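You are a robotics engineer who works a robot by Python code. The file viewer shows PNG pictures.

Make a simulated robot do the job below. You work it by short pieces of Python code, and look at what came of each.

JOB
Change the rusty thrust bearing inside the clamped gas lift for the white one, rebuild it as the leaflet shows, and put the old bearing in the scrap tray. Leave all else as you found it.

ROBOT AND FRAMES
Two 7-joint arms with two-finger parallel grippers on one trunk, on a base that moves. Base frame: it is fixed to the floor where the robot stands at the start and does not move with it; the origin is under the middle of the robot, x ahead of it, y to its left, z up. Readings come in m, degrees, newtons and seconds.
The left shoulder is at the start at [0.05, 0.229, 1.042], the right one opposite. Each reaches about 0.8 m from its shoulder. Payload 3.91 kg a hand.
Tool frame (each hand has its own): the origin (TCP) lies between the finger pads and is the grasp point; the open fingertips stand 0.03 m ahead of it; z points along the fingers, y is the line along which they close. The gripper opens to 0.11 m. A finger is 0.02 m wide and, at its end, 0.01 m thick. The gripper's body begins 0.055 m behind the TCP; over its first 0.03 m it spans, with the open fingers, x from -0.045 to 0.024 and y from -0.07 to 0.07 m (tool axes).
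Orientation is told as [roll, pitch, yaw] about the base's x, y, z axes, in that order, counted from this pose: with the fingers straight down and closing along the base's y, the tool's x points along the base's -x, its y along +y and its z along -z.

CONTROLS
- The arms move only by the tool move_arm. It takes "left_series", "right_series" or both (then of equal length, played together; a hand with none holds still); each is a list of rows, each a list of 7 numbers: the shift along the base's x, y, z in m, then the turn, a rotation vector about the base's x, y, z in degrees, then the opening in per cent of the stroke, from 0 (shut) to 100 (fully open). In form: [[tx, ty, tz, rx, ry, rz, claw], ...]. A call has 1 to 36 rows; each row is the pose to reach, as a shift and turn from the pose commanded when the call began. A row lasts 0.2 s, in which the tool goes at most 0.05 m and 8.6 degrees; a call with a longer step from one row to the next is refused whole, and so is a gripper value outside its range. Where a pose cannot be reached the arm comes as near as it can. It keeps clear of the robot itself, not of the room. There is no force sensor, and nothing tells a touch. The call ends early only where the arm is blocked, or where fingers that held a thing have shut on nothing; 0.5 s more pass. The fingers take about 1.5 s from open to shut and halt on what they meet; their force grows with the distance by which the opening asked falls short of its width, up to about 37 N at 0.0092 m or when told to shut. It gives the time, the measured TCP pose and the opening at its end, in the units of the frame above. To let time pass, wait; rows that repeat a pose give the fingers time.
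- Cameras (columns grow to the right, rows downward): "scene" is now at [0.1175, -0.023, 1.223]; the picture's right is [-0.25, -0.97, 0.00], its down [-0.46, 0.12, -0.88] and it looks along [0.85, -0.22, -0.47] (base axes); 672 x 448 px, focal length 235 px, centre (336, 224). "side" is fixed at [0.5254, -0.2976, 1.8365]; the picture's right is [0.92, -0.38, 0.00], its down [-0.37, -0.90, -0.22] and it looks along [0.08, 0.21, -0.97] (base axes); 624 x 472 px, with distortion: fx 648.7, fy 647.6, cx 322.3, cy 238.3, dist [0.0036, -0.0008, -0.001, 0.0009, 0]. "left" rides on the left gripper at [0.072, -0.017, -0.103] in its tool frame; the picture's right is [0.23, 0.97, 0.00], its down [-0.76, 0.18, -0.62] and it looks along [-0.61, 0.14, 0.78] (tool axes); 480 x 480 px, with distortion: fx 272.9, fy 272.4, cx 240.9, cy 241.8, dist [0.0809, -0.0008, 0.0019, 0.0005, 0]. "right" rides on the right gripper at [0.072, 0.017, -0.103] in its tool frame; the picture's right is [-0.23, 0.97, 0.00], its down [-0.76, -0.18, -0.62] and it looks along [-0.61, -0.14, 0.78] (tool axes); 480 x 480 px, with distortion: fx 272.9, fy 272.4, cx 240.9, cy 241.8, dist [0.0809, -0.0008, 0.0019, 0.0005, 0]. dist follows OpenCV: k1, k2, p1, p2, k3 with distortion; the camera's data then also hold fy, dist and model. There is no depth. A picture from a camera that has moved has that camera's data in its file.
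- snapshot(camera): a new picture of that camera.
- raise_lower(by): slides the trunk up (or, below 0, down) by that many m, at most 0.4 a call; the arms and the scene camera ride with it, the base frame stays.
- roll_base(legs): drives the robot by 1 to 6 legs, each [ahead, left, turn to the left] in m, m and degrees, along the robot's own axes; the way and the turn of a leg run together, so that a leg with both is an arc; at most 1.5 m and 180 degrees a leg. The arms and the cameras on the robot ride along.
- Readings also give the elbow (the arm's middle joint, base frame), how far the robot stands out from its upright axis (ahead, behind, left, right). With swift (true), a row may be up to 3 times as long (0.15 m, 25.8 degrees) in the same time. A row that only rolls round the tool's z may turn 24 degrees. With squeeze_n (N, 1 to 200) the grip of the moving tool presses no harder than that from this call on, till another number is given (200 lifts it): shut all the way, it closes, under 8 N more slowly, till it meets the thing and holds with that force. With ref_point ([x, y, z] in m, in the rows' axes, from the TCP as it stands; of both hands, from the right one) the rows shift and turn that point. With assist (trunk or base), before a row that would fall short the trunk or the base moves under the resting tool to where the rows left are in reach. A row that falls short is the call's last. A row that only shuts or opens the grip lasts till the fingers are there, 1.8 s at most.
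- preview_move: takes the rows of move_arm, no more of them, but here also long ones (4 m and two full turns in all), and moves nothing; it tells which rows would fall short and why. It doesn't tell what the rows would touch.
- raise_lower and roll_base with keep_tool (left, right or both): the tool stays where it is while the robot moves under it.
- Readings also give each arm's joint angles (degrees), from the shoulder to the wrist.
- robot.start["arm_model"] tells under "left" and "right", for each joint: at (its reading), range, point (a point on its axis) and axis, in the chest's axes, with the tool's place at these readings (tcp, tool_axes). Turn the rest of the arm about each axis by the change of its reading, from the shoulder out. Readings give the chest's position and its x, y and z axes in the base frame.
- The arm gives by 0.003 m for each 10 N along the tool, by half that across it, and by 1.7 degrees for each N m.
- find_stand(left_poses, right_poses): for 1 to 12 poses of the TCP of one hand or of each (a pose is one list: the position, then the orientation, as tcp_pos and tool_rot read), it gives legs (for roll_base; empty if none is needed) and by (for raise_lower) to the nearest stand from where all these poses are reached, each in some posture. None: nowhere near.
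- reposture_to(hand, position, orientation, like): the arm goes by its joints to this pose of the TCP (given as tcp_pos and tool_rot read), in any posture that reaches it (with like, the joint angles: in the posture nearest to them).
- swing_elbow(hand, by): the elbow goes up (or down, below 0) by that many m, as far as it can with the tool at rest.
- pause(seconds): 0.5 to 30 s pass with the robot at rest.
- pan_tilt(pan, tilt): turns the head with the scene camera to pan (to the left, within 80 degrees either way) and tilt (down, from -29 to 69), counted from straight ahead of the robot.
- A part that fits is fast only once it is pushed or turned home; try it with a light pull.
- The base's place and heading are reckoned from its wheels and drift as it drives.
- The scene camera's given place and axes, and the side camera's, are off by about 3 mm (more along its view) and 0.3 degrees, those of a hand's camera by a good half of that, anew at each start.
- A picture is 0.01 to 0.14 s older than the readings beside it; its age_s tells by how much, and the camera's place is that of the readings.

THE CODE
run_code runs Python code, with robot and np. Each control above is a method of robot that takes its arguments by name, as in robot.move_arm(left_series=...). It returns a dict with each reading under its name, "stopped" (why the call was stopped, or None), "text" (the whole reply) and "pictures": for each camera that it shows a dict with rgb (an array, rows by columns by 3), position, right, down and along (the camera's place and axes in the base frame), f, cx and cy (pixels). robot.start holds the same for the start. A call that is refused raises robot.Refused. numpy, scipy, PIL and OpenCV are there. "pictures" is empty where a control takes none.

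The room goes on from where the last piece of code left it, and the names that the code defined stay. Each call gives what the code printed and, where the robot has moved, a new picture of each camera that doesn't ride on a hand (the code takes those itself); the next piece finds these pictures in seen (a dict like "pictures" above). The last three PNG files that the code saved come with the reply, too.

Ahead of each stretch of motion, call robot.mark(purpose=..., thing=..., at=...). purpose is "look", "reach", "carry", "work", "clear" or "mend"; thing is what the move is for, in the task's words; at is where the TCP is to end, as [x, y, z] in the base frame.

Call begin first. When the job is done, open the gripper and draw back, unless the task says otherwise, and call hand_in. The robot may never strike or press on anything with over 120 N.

Request:
begin()

```text
The code runs in /workdir/runs/start0.
time_s: 0.0
left_tcp_pos: [0.3508, 0.0355, 1.2109]
left_tool_rot: [0.0, 0.0, 0.0]
left_opening: 0.1103
left_joint angles: [135.0, 14.5, -82.5, 76.0, -48.5, 115.2, -105.8]
left_elbow: [0.2613, 0.286, 1.259]
right_tcp_pos: [0.2971, -0.1884, 1.2349]
right_tool_rot: [0.1, 0.0, 0.1]
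right_opening: 0.1102
right_joint angles: [160.7, 37.5, -109.5, 90.5, -33.8, 115.2, -123.7]
right_elbow: [0.1414, -0.4019, 1.282]
trunk travel left (down, up): [-0.262, 0.241]
robot x, y, heading: [0.0014, -0.0011, 0.1]
stands out: [0.396, 0.295, 0.352, 0.474]
chest position: [-0.0005, 0.0007, 1.0423]
chest axes: [[1.0, 0.0, 0.0], [0.0, 1.0, 0.0], [0.0, 0.0, 1.0]]
head pan, tilt: [-14.7, 28.2]
at 0 s; pictures: scene, side
```

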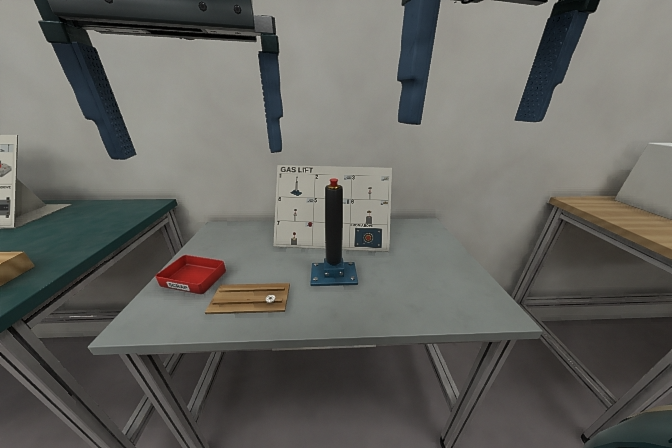

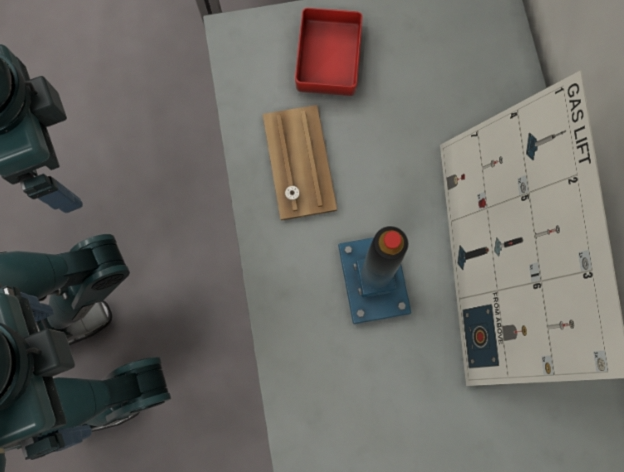

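```python
from PIL import Image
import cv2, json
print(robot.start.keys())
print(robot.start['text'])
for k,v in robot.start['pictures'].items():
    print(k,{a:(b if a!='rgb' else b.shape) for a,b in v.items()})
print(robot.start['arm_model'])
def crop(p,box,s,name):
    im=Image.fromarray(p['rgb']).crop(box)
    im=im.resize((int(im.width*s),int(im.height*s)),Image.BICUBIC); im.save(name)
P=robot.start['pictures']
crop(P['side'],(420,60,624,400),4,'a.png')
crop(P['scene'],(260,155,410,295),7,'b.png')
crop(P['side'],(240,0,440,340),4,'c.png')
```

```text
dict_keys(['stopped', 'text', 'time_s', 'left_tcp_pos', 'left_tool_rot', 'left_opening', 'left_joint angles', 'left_elbow', 'right_tcp_pos', 'right_tool_rot', 'right_opening', 'right_joint angles', 'right_elbow', 'trunk travel left (down, up)', 'robot x, y, heading', 'stands out', 'chest position', 'chest axes', 'head pan, tilt', 'pictures', 'arm_model'])
time_s: 0.0
left_tcp_pos: [0.3508, 0.0355, 1.2109]
left_tool_rot: [0.0, 0.0, 0.0]
left_opening: 0.1103
left_joint angles: [135.0, 14.5, -82.5, 76.0, -48.5, 115.2, -105.8]
left_elbow: [0.2613, 0.286, 1.259]
right_tcp_pos: [0.2971, -0.1884, 1.2349]
right_tool_rot: [0.1, 0.0, 0.1]
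right_opening: 0.1102
right_joint angles: [160.7, 37.5, -109.5, 90.5, -33.8, 115.2, -123.7]
right_elbow: [0.1414, -0.4019, 1.282]
trunk travel left (down, up): [-0.262, 0.241]
robot x, y, heading: [0.0014, -0.0011, 0.1]
stands out: [0.396, 0.295, 0.352, 0.474]
chest position: [-0.0005, 0.0007, 1.0423]
chest axes: [[1.0, 0.0, 0.0], [0.0, 1.0, 0.0], [0.0, 0.0, 1.0]]
head pan, tilt: [-14.7, 28.2]
scene {'position': array([ 0.1175, -0.023 ,  1.223 ]), 'right': array([-0.2532, -0.9674,  0.    ]), 'down': array([-0.4565,  0.1195, -0.8817]), 'along': array([ 0.8529, -0.2232, -0.4719]), 'f': 235.4, 'cx': 336.0, 'cy': 224.0, 'age_s': 0.033, 'rgb': (448, 672, 3)}
right {'position': array([ 0.2258, -0.1725,  1.3379]), 'right': array([ 2.271e-01,  9.739e-01, -8.000e-04]), 'down': array([ 0.7619, -0.1772,  0.6229]), 'along': array([ 0.6065, -0.142 , -0.7822]), 'f': 272.9, 'cx': 240.9, 'cy': 241.8, 'fy': 272.4, 'dist': array([ 0.0809, -0.0008,  0.0019,  0.0005,  0.    ]), 'model': 'radial', 'age_s': 0.055, 'rgb': (480, 480, 3)}
left {'position': array([0.2772, 0.0193, 1.3139]), 'right': array([-2.260e-01,  9.741e-01, -3.000e-04]), 'down': array([0.7623, 0.177 , 0.6226]), 'along': array([ 0.6065,  0.1405, -0.7826]), 'f': 272.9, 'cx': 240.9, 'cy': 241.8, 'fy': 272.4, 'dist': array([ 0.0809, -0.0008,  0.0019,  0.0005,  0.    ]), 'model': 'radial', 'age_s': 0.026, 'rgb': (480, 480, 3)}
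side {'position': array([ 0.5254, -0.2976,  1.8365]), 'right': array([ 0.9248, -0.3805,  0.    ]), 'down': array([-0.3709, -0.9015, -0.2229]), 'along': array([ 0.0848,  0.2061, -0.9748]), 'f': 648.7, 'cx': 322.3, 'cy': 238.3, 'fy': 647.6, 'dist': array([ 0.0036, -0.0008, -0.001 ,  0.0009,  0.    ]), 'model': 'radial', 'age_s': 0.101, 'rgb': (472, 624, 3)}
{'left': {'at': [135.01, 14.52, -82.5, 76.03, -48.52, 115.16, -105.78], 'range': [[-66.0, 170.0], [-23.0, 147.0], [-147.0, 147.0], [2.0, 144.0], [-164.0, 164.0], [-115.0, 115.0], [-172.0, 172.0]], 'point': [[0.05, 0.1646, 0.0], [0.05, 0.229, 0.0], [0.1137, 0.2523, 0.0637], [0.2638, 0.2875, 0.2176], [0.3004, 0.2134, 0.2704], [0.3506, 0.0358, 0.3572], [0.3506, 0.0358, 0.3022]], 'axis': [[0.0, -1.0, 0.0], [-0.7072, 0.0, 0.707], [-0.6844, -0.2508, -0.6846], [0.7243, -0.1264, -0.6778], [-0.2462, 0.8709, -0.4254], [0.9623, 0.2721, 0.0002], [-0.0003, 0.0002, 1.0]], 'slides': [False, False, False, False, False, False, False], 'tcp': [0.3506, 0.0357, 0.1672], 'tool_axes': [[-1.0, -0.0001, -0.0003], [-0.0001, 1.0, -0.0002], [0.0003, -0.0002, -1.0]]}, 'right': {'at': [160.7, 37.5, -109.49, 90.46, -33.79, 115.16, -123.72], 'range': [[-66.0, 170.0], [-23.0, 147.0], [-147.0, 147.0], [2.0, 144.0], [-164.0, 164.0], [-115.0, 115.0], [-172.0, 172.0]], 'point': [[0.05, -0.1646, 0.0], [0.05, -0.229, 0.0], [0.0744, -0.2856, 0.0696], [0.1414, -0.4028, 0.2407], [0.195, -0.3425, 0.2966], [0.2975, -0.189, 0.3834], [0.2975, -0.189, 0.3284]], 'axis': [[0.0, -1.0, 0.0], [0.9438, 0.0, -0.3306], [0.2623, -0.6087, 0.7488], [-0.8225, 0.2648, 0.5033], [0.5025, 0.7527, 0.4252], [-0.8317, 0.5552, 0.0], [0.0001, 0.0001, -1.0]], 'slides': [False, False, False, False, False, False, False], 'tcp': [0.2975, -0.189, 0.1934], 'tool_axes': [[-1.0, 0.0001, -0.0001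], [0.0001, 1.0, 0.0001], [0.0001, 0.0001, -1.0]]}}
at 0 s; pictures: a.png, b.png, c.png
```

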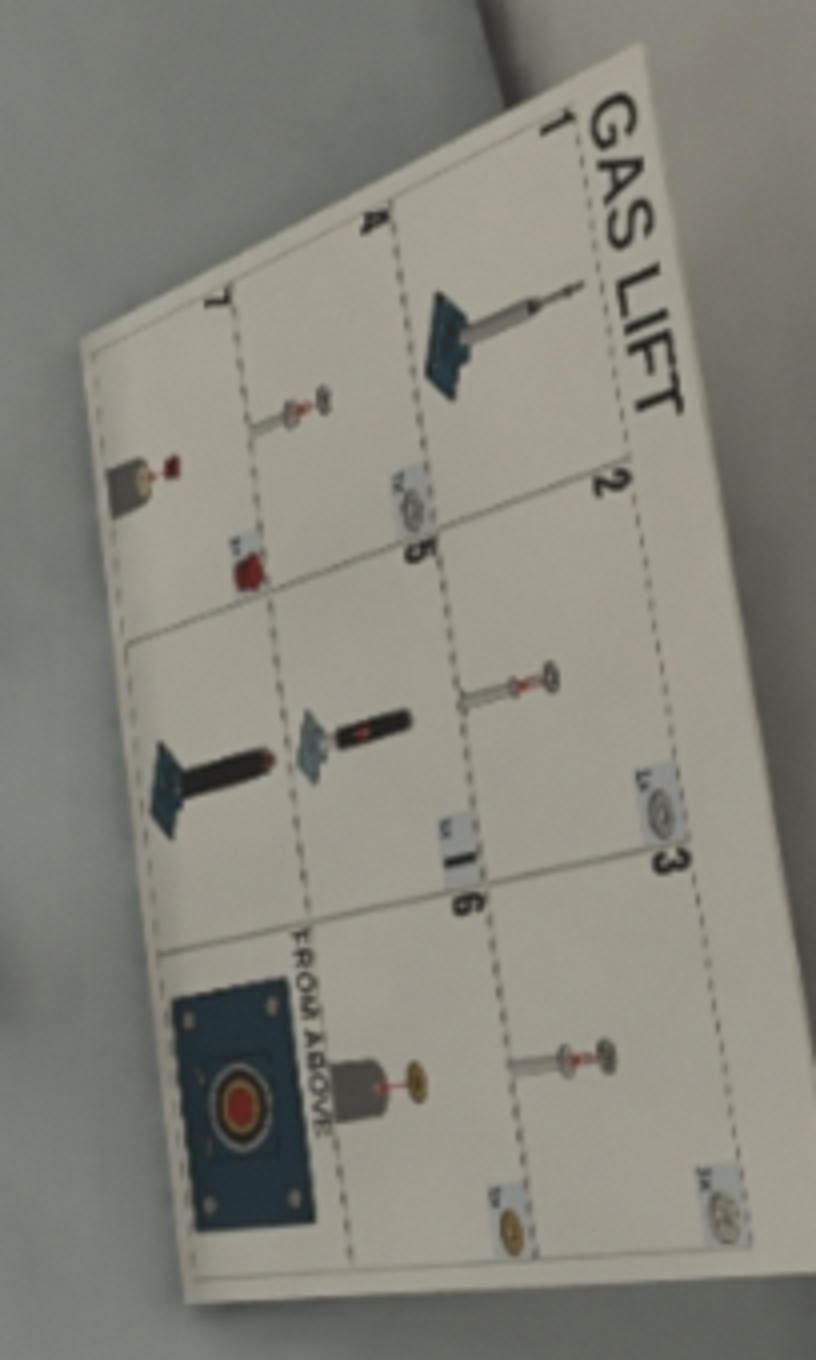

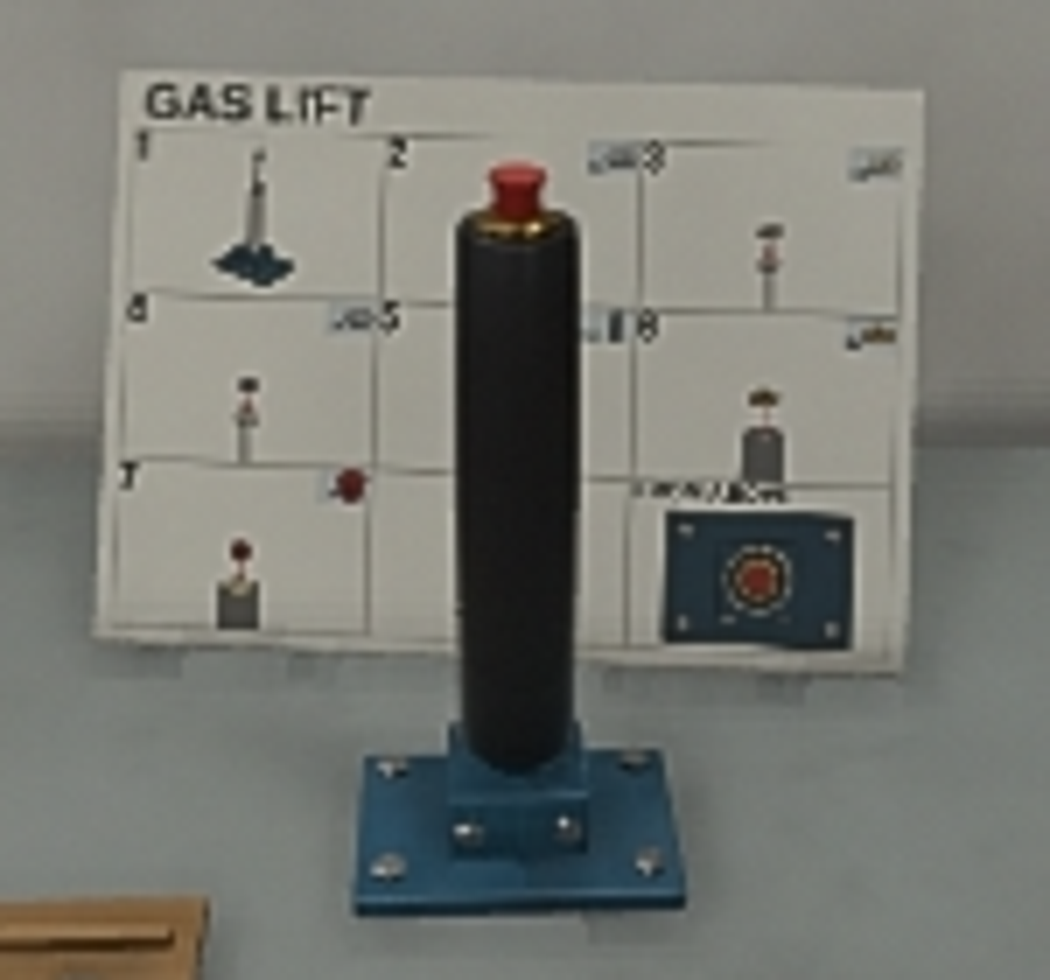

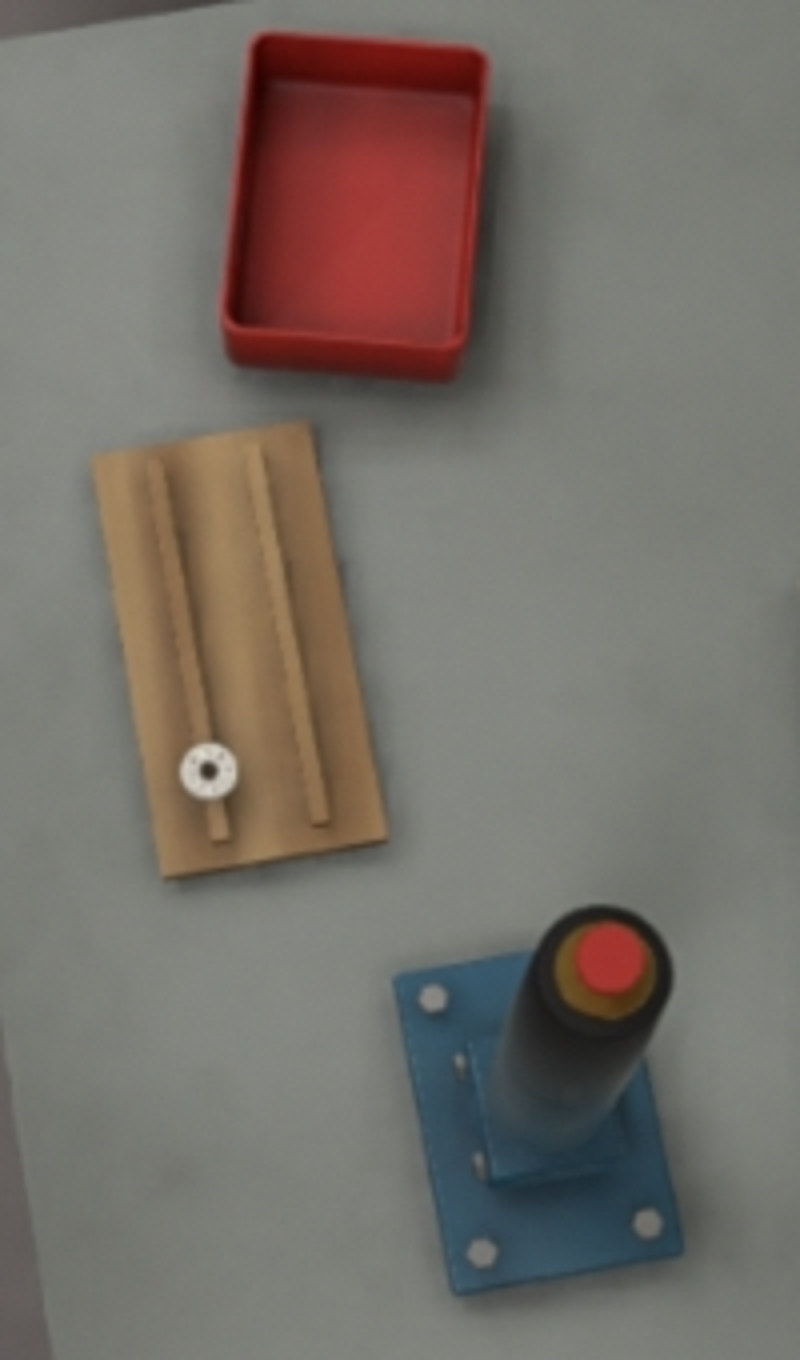

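```python
crop(P['left'],(0,0,480,480),2,'a.png')
crop(P['right'],(0,0,480,480),2,'b.png')
# average multiple side snapshots
ims=[robot.snapshot(camera='side')['pictures']['side']['rgb'].astype(float) for i in range(6)]
avg=np.mean(ims,0).astype(np.uint8)
src=np.float32([[581,70.5],[630,378],[467,386],[440,145]])
dst=np.float32([[0,0],[1400,0],[1400,1000],[0,1000]])
H=cv2.getPerspectiveTransform(src,dst)
Image.fromarray(cv2.warpPerspective(avg,H,(1400,1000),flags=cv2.INTER_CUBIC)).save('c.png')
```

```text
at 0 s; pictures: a.png, b.png, c.png
```

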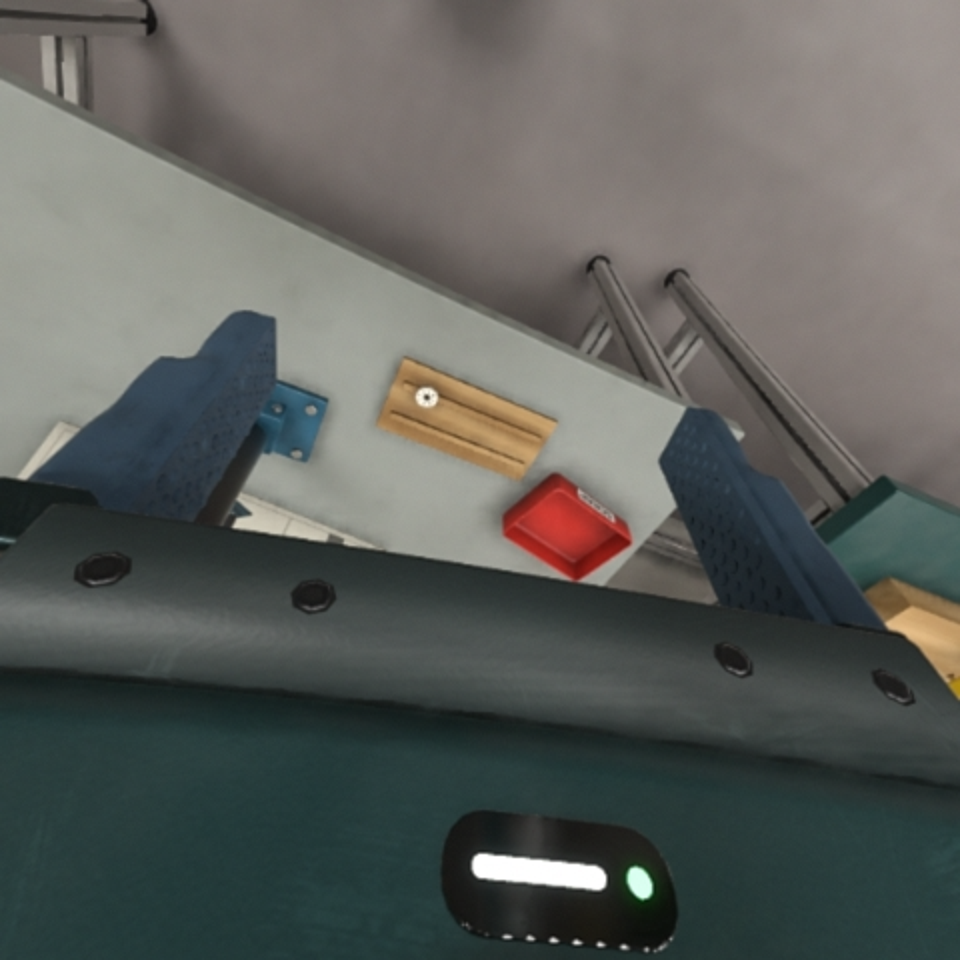

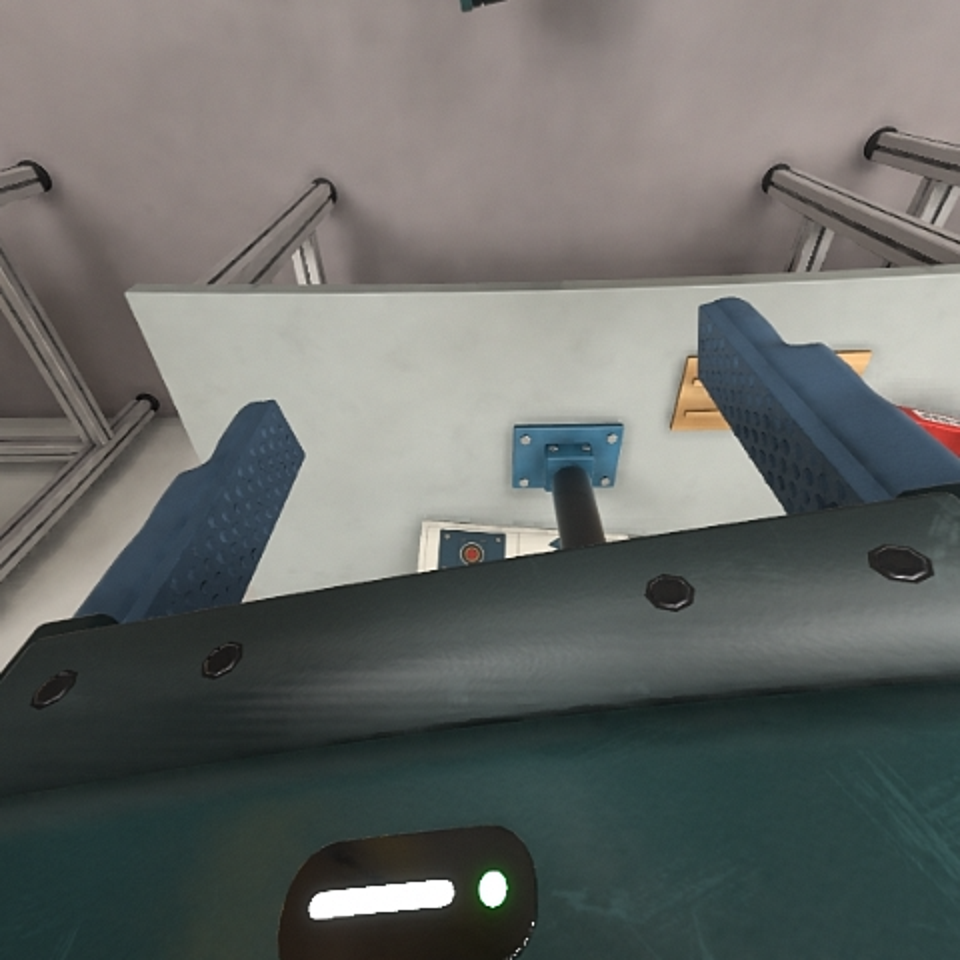

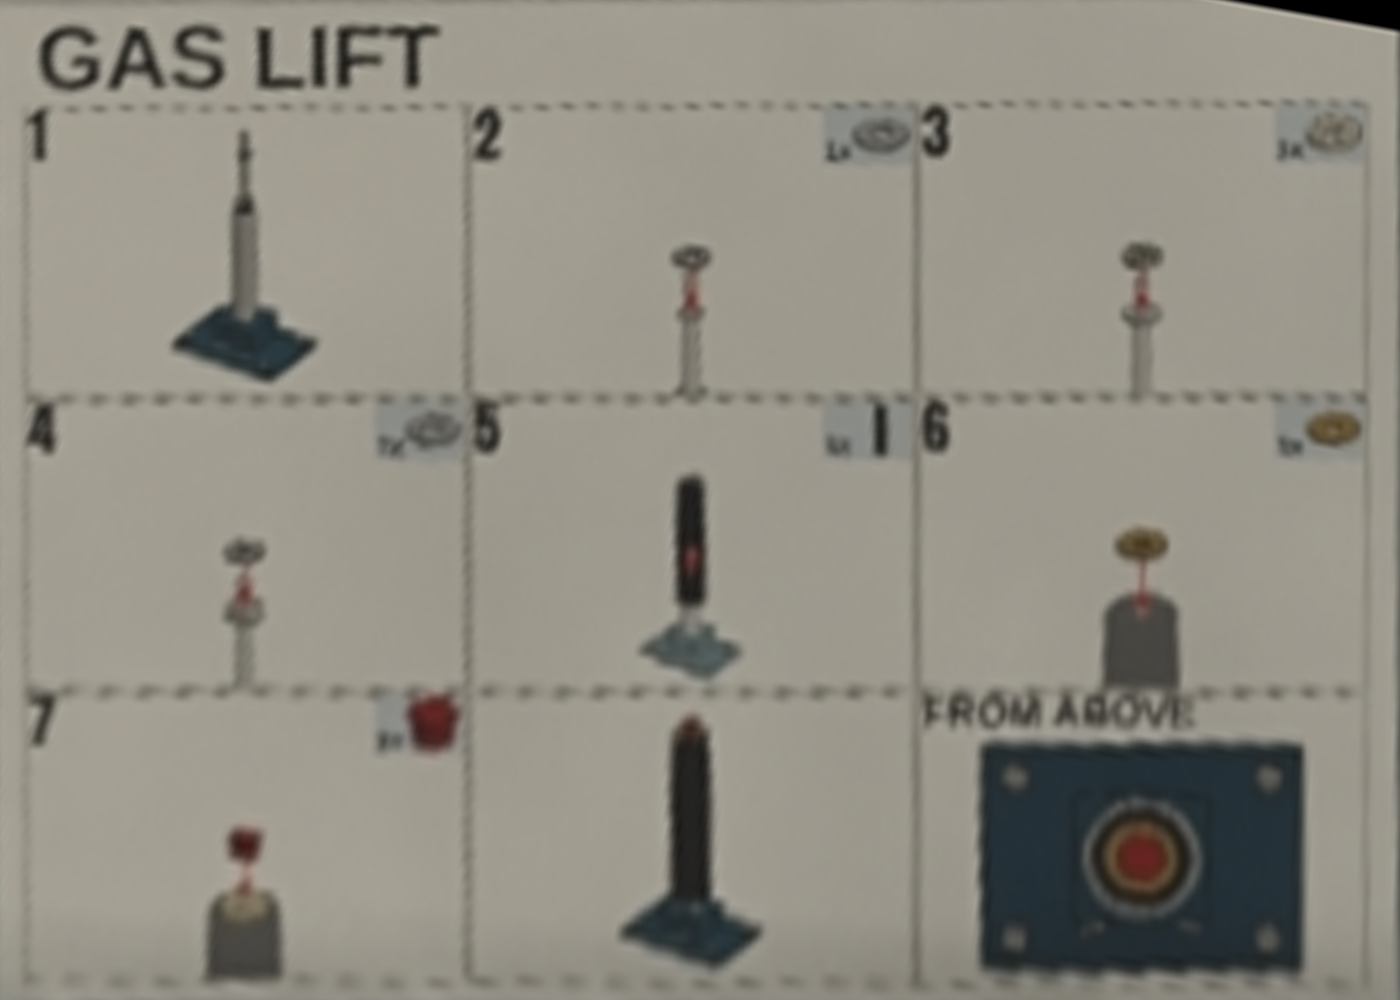

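```python
from scipy.spatial.transform import Rotation as Rot
from scipy.optimize import least_squares
np.set_printoptions(precision=4,suppress=True,linewidth=150)
def Kd(p):
    K=np.array([[p['f'],0,p['cx']],[0,p.get('fy',p['f']),p['cy']],[0,0,1.]])
    return K,np.array(p.get('dist',np.zeros(5)),float)
def Rc(p):
    M=np.array([p['right'],p['down'],p['along']],float)
    U,S,Vt=np.linalg.svd(M); return U@Vt
def ray(p,uv):
    K,d=Kd(p)
    n=cv2.undistortPoints(np.array([[uv]],float),K,d)[0,0]
    v=Rc(p).T@np.array([n[0],n[1],1]); return np.array(p['position'],float),v/np.linalg.norm(v)
def proj(p,X):
    K,d=Kd(p); X=np.atleast_2d(np.array(X,float))
    Xc=(X-p['position'])@Rc(p).T
    return cv2.projectPoints(Xc,np.zeros(3),np.zeros(3),K,d)[0][:,0].squeeze()
def onz(p,uv,z):
    o,v=ray(p,uv); return o+v*(z-o[2])/v[2]
def tri(*obs):
    A=np.zeros((3,3));b=np.zeros(3)
    for p,uv in obs:
        o,v=ray(p,uv); M=np.eye(3)-np.outer(v,v);A+=M;b+=M@o
    X=np.linalg.solve(A,b)
    return X,[np.round(proj(p,X)-uv,1) for p,uv in obs]
sc,sd,L,R=P['scene'],P['side'],P['left'],P['right']
def c(box,s,x,y): return (box[0]+(x+.5)/s-.5,box[1]+(y+.5)/s-.5)
S_=lambda x,y:c((240,0),4,x,y)
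C_=lambda x,y:c((260,155),7,x,y)
H_=lambda x,y:c((0,0),2,x,y)
print('cap top',tri((sd,S_(611,957)),(sc,C_(517,170))))
print('bolt FL',tri((sd,S_(433,998)),(sc,C_(388,865)),(R,H_(613,438)),(L,H_(311,410))))
print('bolt FR',tri((sd,S_(482,1252)),(sc,C_(650,860)),(R,H_(526,440))))
print('bolt BR',tri((sd,S_(648,1222)),(sc,C_(632,759)),(R,H_(524,483))))
print('bearing',tri((sd,S_(209,770)),(sc,(270.5,298.5)),(L,H_(427,397))))
crop(sc,(140,240,310,330),7,'a.png')
crop(L,(170,160,330,300),6,'b.png')
crop({'rgb':avg},(330,215,420,330),10,'c.png')
```

```text
cap top (array([ 0.6756, -0.1632,  1.0436]), [array([-0.1, -0.7]), array([0.3, 0.1])])
bolt FL (array([ 0.651 , -0.1005,  0.7507]), [array([-1.5, -0.5]), array([0.6, 1.2]), array([-0.5,  2. ]), array([0.7, 0.4])])
bolt FR (array([ 0.629 , -0.2087,  0.7488]), [array([-0.9, -0.6]), array([0.4, 1.1]), array([-0. ,  1.6])])
bolt BR (array([ 0.699 , -0.2236,  0.7477]), [array([-0.6, -0.6]), array([0.5, 0.9]), array([0.2, 1.3])])
bearing (array([0.6013, 0.0283, 0.7546]), [array([-0.5, -0.2]), array([0.4, 0.5]), array([-0. ,  0.8])])
at 0 s; pictures: a.png, b.png, c.png
```

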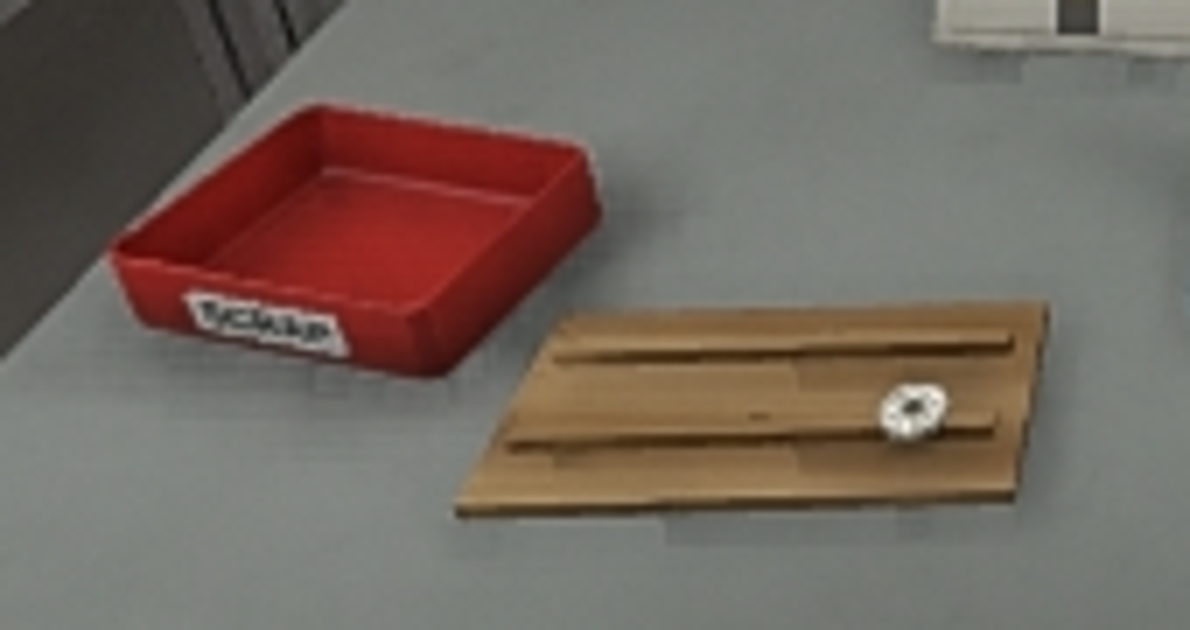

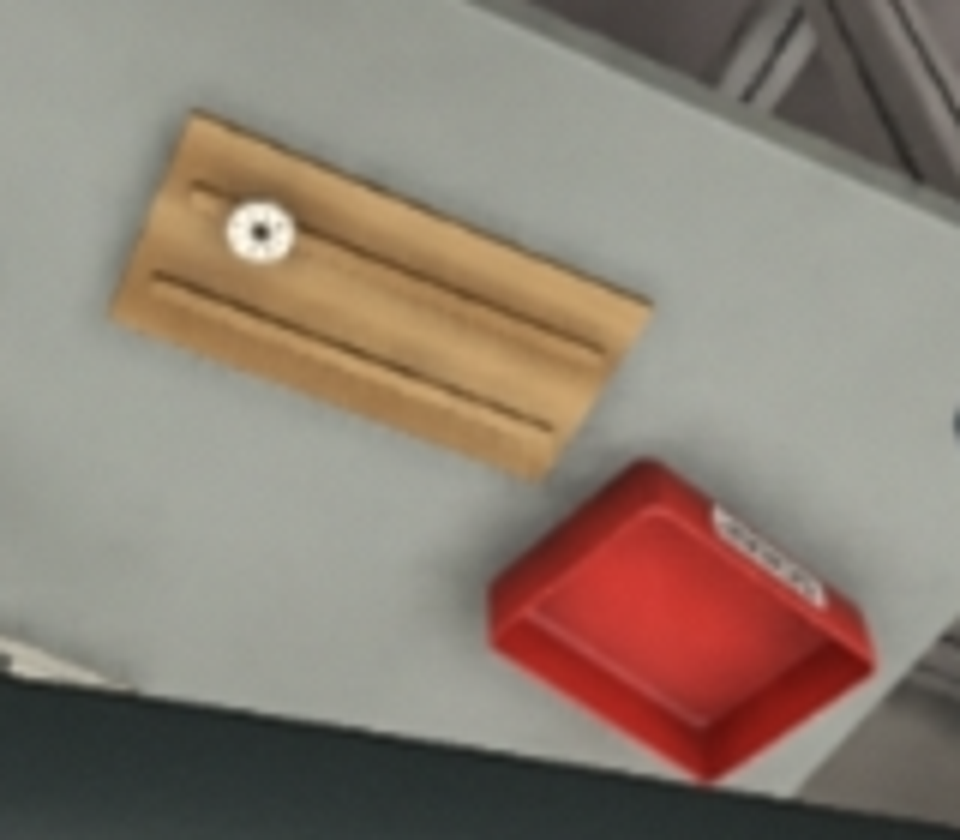

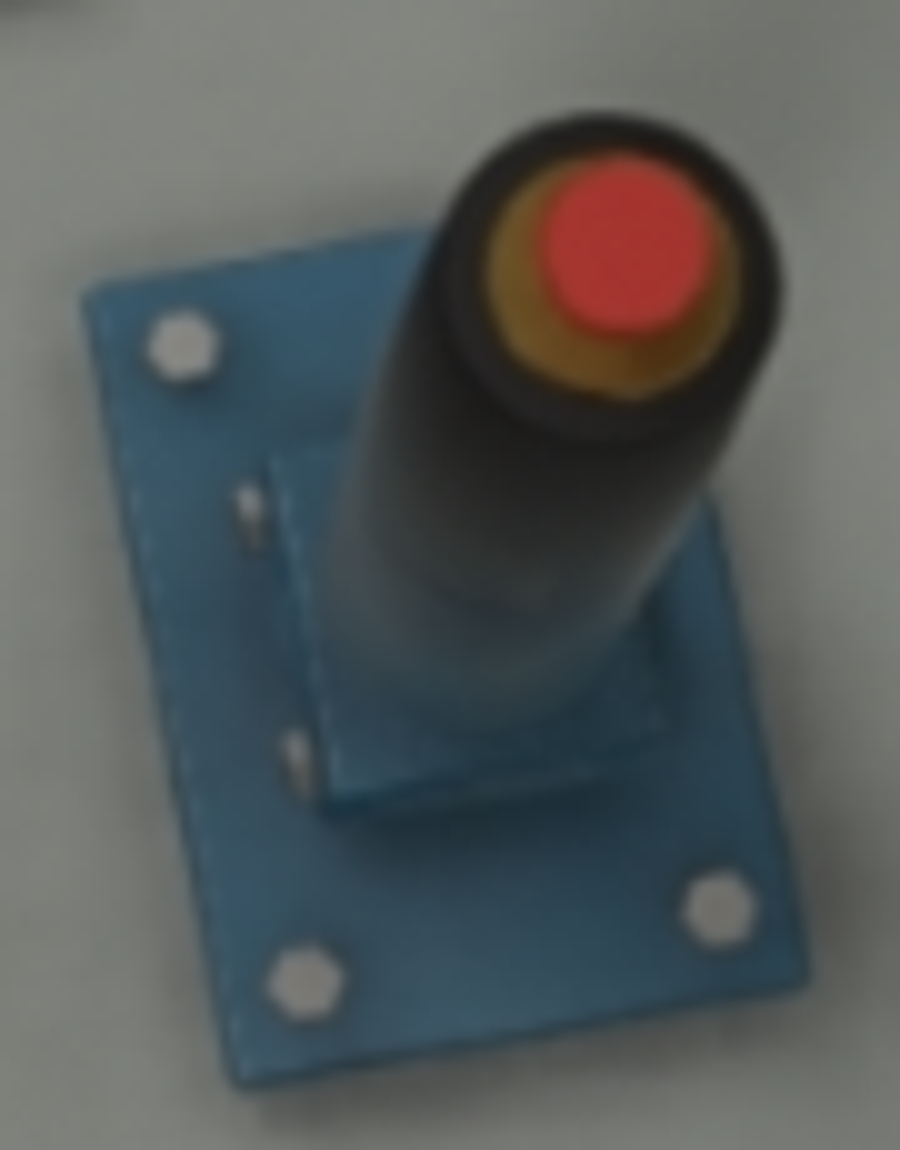

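```python
C2=lambda x,y:c((140,240),7,x,y)
L2=lambda x,y:c((170,160),6,x,y)
for n,o in dict(
 bFR=[(sd,S_(163,876)),(sc,C2(1014,491)),(L,L2(192,114))],
 bFL=[(sd,S_(92,458)),(sc,C2(456,508)),(L,L2(652,305))],
 bBL=[(sd,S_(311,422)),(sc,C2(566,314)),(L,L2(541,484))],
 bBR=[(sd,S_(388,838)),(sc,C2(1048,302)),(L,L2(110,318))],
 r1R=[(sd,S_(221,840)),(sc,C2(996,420)),(L,L2(192,196))],
 r1L=[(sd,S_(155,460)),(sc,C2(508,435)),(L,L2(600,360))],
 r2R=[(sd,S_(320,824)),(sc,C2(1012,333)),(L,L2(153,285))],
 r2L=[(sd,S_(254,446)),(sc,C2(555,349)),(L,L2(548,438))],
 tFR=[(sd,S_(224,326)),(sc,C2(415,311)),(L,L2(652,510))],
 tFL=[(sd,S_(255,33)),(sc,C2(108,252)),(L,L2(875,665))],
 tBL=[(sd,S_(489,48)),(sc,C2(315,104)),(L,L2(708,783))],
 tBR=[(sd,S_(464,345)),(sc,C2(587,146)),(L,L2(490,638))],
 leafTL=[(sd,(581,70.5)),(sc,C_(122,70))],
 leafBL=[(sd,(440,145)),(sc,C_(93,636))],
 leafBR=[(sd,(466,386)),(sc,C_(903,667)),(R,H_(422,521))],
 tableFL=[(sd,(204,16)),(sc,(89,347)),(L,H_(744,437))],
 ).items(): print(n,*tri(*o))
print(onz(sc,(541,331),0.735),onz(R,H_(127,293),0.735))
for uv in [(125,260),(168,380),(110,320)]:
    print([onz(sd,uv,z) for z in (0.1,0.3,0.5)])
for z in np.arange(0.76,1.06,0.02): print(round(z,2),(proj(sc,[0.6756-0.0215,-0.1632+0.005,z])+.5-[260,155])*7,(proj(sc,[0.6756,-0.1632,z])+.5-[260,155])*7)
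```

```text
bFR [ 0.5656 -0.0049  0.7418] [array([-0.6, -0.2]), array([0.6, 0.6]), array([0.1, 1.1])]
bFL [0.6072 0.19   0.7425] [array([-1. , -0.6]), array([1.1, 0.8]), array([0.1, 1.3])]
bBL [0.7062 0.1692 0.7423] [array([-0.8, -1.1]), array([0.6, 0.7]), array([-0.4,  0.7])]
bBR [ 0.6632 -0.0257  0.7419] [array([-0.6, -0.7]), array([0.7, 0.6]), array([-0.1,  1. ])]
r1R [ 0.595  -0.0007  0.7491] [array([-0.5, -0.7]), array([0.6, 0.6]), array([-0.2,  0.8])]
r1L [0.6328 0.1753 0.7495] [array([-0.9, -0.7]), array([1.2, 0.6]), array([0.2, 1.1])]
r2R [ 0.6373 -0.0104  0.7516] [array([-0.7, -1. ]), array([0.8, 0.7]), array([-0.2,  1. ])]
r2L [0.6766 0.1653 0.7494] [array([-1., -1.]), array([1.4, 0.7]), array([0.2, 1. ])]
tFR [0.6824 0.2113 0.7764] [array([-0.6, -0.8]), array([1.2, 0.3]), array([0.4, 0.5])]
tFL [0.7483 0.3389 0.7772] [array([-0.8, -0.1]), array([1.3, 0.7]), array([0.6, 1.3])]
tBL [0.8446 0.2917 0.7749] [array([-0.5,  0.3]), array([0.4, 0.7]), array([0.2, 1.2])]
tBR [0.7767 0.1635 0.7744] [array([-1.2, -0.8]), array([0.9, 1.1]), array([-0.2,  1.6])]
leafTL [ 1.0243 -0.0343  1.0032] [array([-0.3, -1.3]), array([0.5, 0.2])]
leafBL [0.881  0.0152 0.7423] [array([-0.3, -1.6]), array([0.8, 0.2])]
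leafBR [ 0.7442 -0.385   0.7396] [array([-0.7, -1.1]), array([0.9, 1.2]), array([0.3, 1.7])]
tableFL [0.5783 0.4225 0.7346] [array([-0.7, -1.3]), array([ 1. , -0.1]), array([-0.4, -0.3])]
[ 0.3551 -0.5886  0.735 ] [ 0.3511 -0.5931  0.735 ]
[array([0.1558, 0.2179, 0.1   ]), array([0.1984, 0.1585, 0.3   ]), array([0.2409, 0.0991, 0.5   ])]
[array([ 0.158 , -0.1292,  0.1   ]), array([ 0.2003, -0.1486,  0.3   ]), array([ 0.2426, -0.168 ,  0.5   ])]
[array([0.0667, 0.0778, 0.1   ]), array([0.1196, 0.0346, 0.3   ]), array([ 0.1724, -0.0087,  0.5   ])]
0.76 [523.6899 829.6362] [522.6292 796.7994]
0.78 [523.5292 792.5906] [522.459  760.3272]
0.8 [523.3641 754.5278] [522.2841 722.8811]
0.82 [523.1945 715.4054] [522.1046 684.4217]
0.84 [523.02   675.1785] [521.9201 644.9072]
0.86 [522.8405 633.7997] [521.7305 604.2936]
0.88 [522.6559 591.2187] [521.5355 562.5344]
0.9 [522.4658 547.3824] [521.335  519.5805]
0.92 [522.27   502.2346] [521.1287 475.3797]
0.94 [522.0682 455.7153] [520.9162 429.8771]
0.96 [521.8602 407.7612] [520.6974 383.0143]
0.98 [521.6457 358.3048] [520.472  334.7293]
1.0 [521.4244 307.2745] [520.2396 284.9564]
1.02 [521.196  254.5938] [520.     233.6258]
1.04 [520.96   200.1814] [519.7527 180.6631]
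1.06 [520.7161 143.9505] [519.4975 125.9893]
at 0 s; pictures: none, as the robot has not moved
```

```python
AM=robot.start['arm_model']
R0=np.diag([-1.,1,-1])
def Rtool(rpy): return Rot.from_euler('xyz',rpy,degrees=True).as_matrix()@R0
def rpy_of(Rm): return Rot.from_matrix(Rm@R0.T).as_euler('xyz',degrees=True)
def fk(h,q):
    m=AM[h]; T=np.eye(4); pts=[]
    for i in range(7):
        a=np.array(m['axis'][i]);a/=np.linalg.norm(a);p=np.array(m['point'][i])
        pts.append(T[:3,:3]@p+T[:3,3])
        Ri=Rot.from_rotvec(a*np.radians(q[i]-m['at'][i])).as_matrix()
        Ti=np.eye(4);Ti[:3,:3]=Ri;Ti[:3,3]=p-Ri@p;T=T@Ti
    return T[:3,:3]@m['tcp']+T[:3,3],T[:3,:3]@np.array(m['tool_axes']).T,pts
def ik(h,p,Rm,q0):
    rg=np.array(AM[h]['range'])
    def f(q):
        a,b,_=fk(h,q)
        return np.r_[(a-p)*1000,Rot.from_matrix(b@Rm.T).as_rotvec()*200,(q-q0)*0.005,0.5*((q-rg.mean(1))/(rg[:,1]-rg[:,0])*2)**3]
    r=least_squares(f,np.clip(q0,rg[:,0]+.1,rg[:,1]-.1),bounds=(rg[:,0],rg[:,1]))
    return r.x,np.linalg.norm(r.fun[:6])
for up in (0.05,0.12):
    ch=np.array([0,0,1.0423+up]);print('up',up)
    q=np.array(AM['left']['at'])
    for n,p in [('above',(0.495,0.04,1.13)),('cap',(0.495,0.04,1.05)),('board',(0.38,0.27,0.78)),('board2',(0.42,0.2,0.78)),('tray',(0.49,0.46,0.79))]:
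        q,e=ik('left',np.array(p)-ch,Rtool([0,0,90]),q);print(n,q.round(0),round(e,2),fk('left',q)[2][3]+ch)
    q=np.array([20,30,0,100,0,0,0.])
    for hd in (50,70):
      z=np.array([np.cos(np.radians(hd)),np.sin(np.radians(hd)),0]);x=np.array([0,0,1.]);Rm=np.c_[x,np.cross(z,x),z]
      for n,p in [('tube',(0.495,0.04,0.92)),('up',(0.495,0.04,1.2)),('park',(0.45,-0.2,1.05))]:
        q,e=ik('right',np.array(p)-ch,Rm,q);print(hd,n,q.round(0),round(e,2),fk('right',q)[2][3]+ch)
```

```text
up 0.05
above [ 126.   10. -106.   66.  -55.   98.  -37.] 0.0 [0.3029 0.2656 1.2688]
cap [ 119.   14. -106.   76.  -61.   89.  -32.] 0.0 [0.3209 0.2851 1.2335]
board [  85.   62. -109.  117. -103.   71.  -33.] 0.0 [0.2091 0.495  1.0728]
board2 [  81.   48. -102.  108. -102.   75.  -28.] 0.0 [0.2687 0.4461 1.0535]
tray [ 78.  64. -93.  75. -92.  75. -79.] 0.0 [0.2021 0.4977 1.0582]
50 tube [  14.    7.  -29.  109. -134.   32.  -27.] 0.0 [ 0.1435 -0.2564  0.7973]
50 up [  60.   10.  -32.  115. -141.   61.   18.] 0.0 [ 0.3246 -0.2703  0.9531]
50 park [ 12.  26.  13. 128. -97.  61. -27.] 0.0 [ 0.1281 -0.3695  0.8265]
70 tube [ 22.  10. -26.  99. -96.  46. -55.] 0.0 [ 0.1826 -0.2734  0.8149]
70 up [  62.   15.  -30.  104. -106.   53.   -6.] 0.0 [ 0.3258 -0.297   0.9666]
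70 park [ 20.  33.   8. 113. -71.  70. -43.] 0.0 [ 0.1567 -0.3991  0.8553]
up 0.12
above [ 119.   14. -105.   75.  -61.   90.  -33.] 0.0 [0.3189 0.2834 1.3079]
cap [ 111.   16. -106.   81.  -69.   84.  -28.] 0.0 [0.3361 0.2941 1.2643]
board [  75.   59. -108.  110. -110.   64.  -33.] 0.0 [0.2201 0.4834 1.1089]
board2 [  71.   45. -101.  101. -109.   69.  -29.] 0.0 [0.2687 0.4344 1.0821]
tray [ 67.  59. -90.  68. -94.  68. -81.] 0.0 [0.2131 0.4845 1.0946]
50 tube [  12.   11.  -34.  100. -119.   19.  -43.] 0.0 [ 0.132  -0.2775  0.8666]
50 up [  45.    8.  -30.  118. -145.   57.   10.] 0.0 [ 0.2821 -0.2596  0.9582]
50 park [  3.  21.  13. 124. -93.  59. -43.] 0.0 [ 0.0825 -0.3454  0.8761]
70 tube [ 17.   7. -24.  90. -89.  47. -72.] 0.0 [ 0.1578 -0.2572  0.8724]
70 up [  50.   13.  -28.  108. -108.   52.  -14.] 0.0 [ 0.2934 -0.2905  0.9794]
70 park [ 11.  30.   8. 110. -71.  70. -55.] 0.0 [ 0.1224 -0.3852  0.9037]
at 0 s; pictures: none, as the robot has not moved
```

```python
robot.mark(purpose='reach',thing='gas lift',at=[0.535,-0.135,1.29])
r=robot.raise_lower(by=0.08); print(r['stopped'])
r=robot.roll_base(legs=[[0.19,-0.075,-12.5]]); print(r['text'])
robot.mark(purpose='look',thing='gas lift, white bearing and scrap tray',at=list(r['left_tcp_pos']))
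r=robot.pan_tilt(pan=15,tilt=42); print(r['text'])
```

```text
None
time_s: 3.4
left_tcp_pos: [0.5293, -0.1358, 1.2881]
left_tool_rot: [-0.1, 0.0, -12.6]
left_opening: 0.1103
left_joint angles: [135.1, 14.5, -82.7, 76.0, -48.4, 115.1, -105.9]
left_elbow: [0.4995, 0.1332, 1.3409]
right_tcp_pos: [0.4277, -0.3447, 1.3153]
right_tool_rot: [0.0, 0.0, -12.6]
right_opening: 0.1102
right_joint angles: [160.8, 37.5, -109.6, 90.4, -33.8, 115.2, -123.8]
right_elbow: [0.2281, -0.5178, 1.3629]
trunk travel left (down, up): [-0.342, 0.161]
robot x, y, heading: [0.1767, -0.0955, -12.5]
stands out: [0.396, 0.295, 0.352, 0.474]
chest position: [0.1783, -0.094, 1.1223]
chest axes: [[0.9762, -0.2168, -0.0005], [0.2168, 0.9762, 0.0002], [0.0005, -0.0003, 1.0]]
head pan, tilt: [-14.7, 28.2]
time_s: 4.8
left_tcp_pos: [0.5293, -0.1358, 1.2883]
left_tool_rot: [-0.1, 0.0, -12.6]
left_opening: 0.1103
left_joint angles: [135.1, 14.5, -82.7, 76.0, -48.4, 115.1, -105.9]
left_elbow: [0.5002, 0.1276, 1.3398]
right_tcp_pos: [0.4277, -0.3447, 1.3155]
right_tool_rot: [0.0, 0.0, -12.6]
right_opening: 0.1102
right_joint angles: [160.8, 37.4, -109.6, 90.4, -33.8, 115.2, -123.8]
right_elbow: [0.2281, -0.5178, 1.3629]
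trunk travel left (down, up): [-0.342, 0.161]
robot x, y, heading: [0.1772, -0.0958, -12.5]
stands out: [0.396, 0.295, 0.352, 0.473]
chest position: [0.1784, -0.094, 1.1223]
chest axes: [[0.9762, -0.217, 0.0], [0.217, 0.9762, 0.0], [0.0, 0.0, 1.0]]
head pan, tilt: [15.0, 42.0]
at 5 s; pictures: scene, side
```

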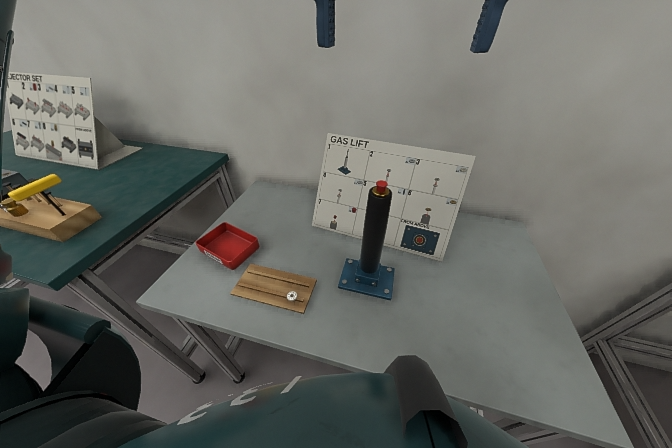

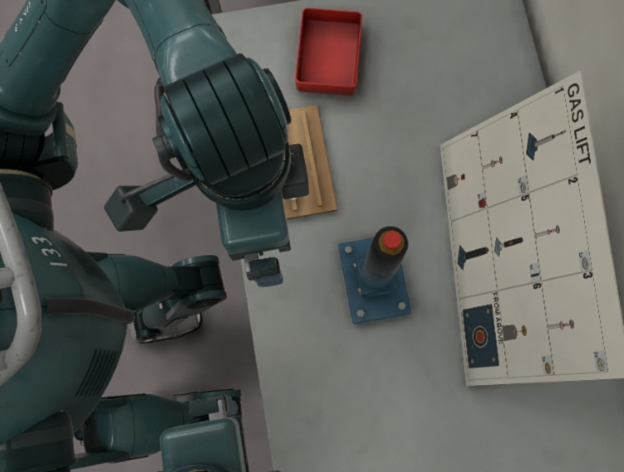

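```python
last=r
def snap(cam,n=4):
    global last
    ps=[]
    for i in range(n):
        rr=robot.snapshot(camera=cam); ps.append(rr['pictures'][cam])
    p=dict(ps[-1]); p['rgb']=np.round(np.mean([q['rgb'].astype(float) for q in ps],0)).astype(np.uint8)
    p['rd']={k:v for k,v in rr.items() if k!='pictures'}
    return p
L1=snap('left');R1=snap('right');sc1=snap('scene')
print(L1['rd'])
crop(L1,(100,100,400,300),4,'a.png');crop(R1,(180,100,480,300),4,'b.png');crop(sc1,(300,125,490,305),6,'c.png')
for p in (L1,R1,sc1): print(proj(p,[[0.6756,-0.1632,1.0436],[0.651,-0.1005,0.7507],[0.629,-0.2087,0.7488],[0.699,-0.2236,0.7477],[0.6013,0.0283,0.7546]]))
```

```text
{'stopped': None, 'text': 'taken', 'taken': ''}
[[221.9772 212.4819]
 [256.0833 133.9156]
 [207.7261 122.6017]
 [203.5829 153.8025]
 [317.9935 110.0586]]
[[418.642  200.2236]
 [383.3069 114.1128]
 [331.1488 128.0728]
 [331.7196 157.373 ]
 [455.0862  54.4501]]
[[379.1753 182.0902]
 [342.627  281.9805]
 [384.5838 291.2293]
 [387.1201 269.5297]
 [290.5981 296.1881]]
at 5 s; pictures: a.png, b.png, c.png
```

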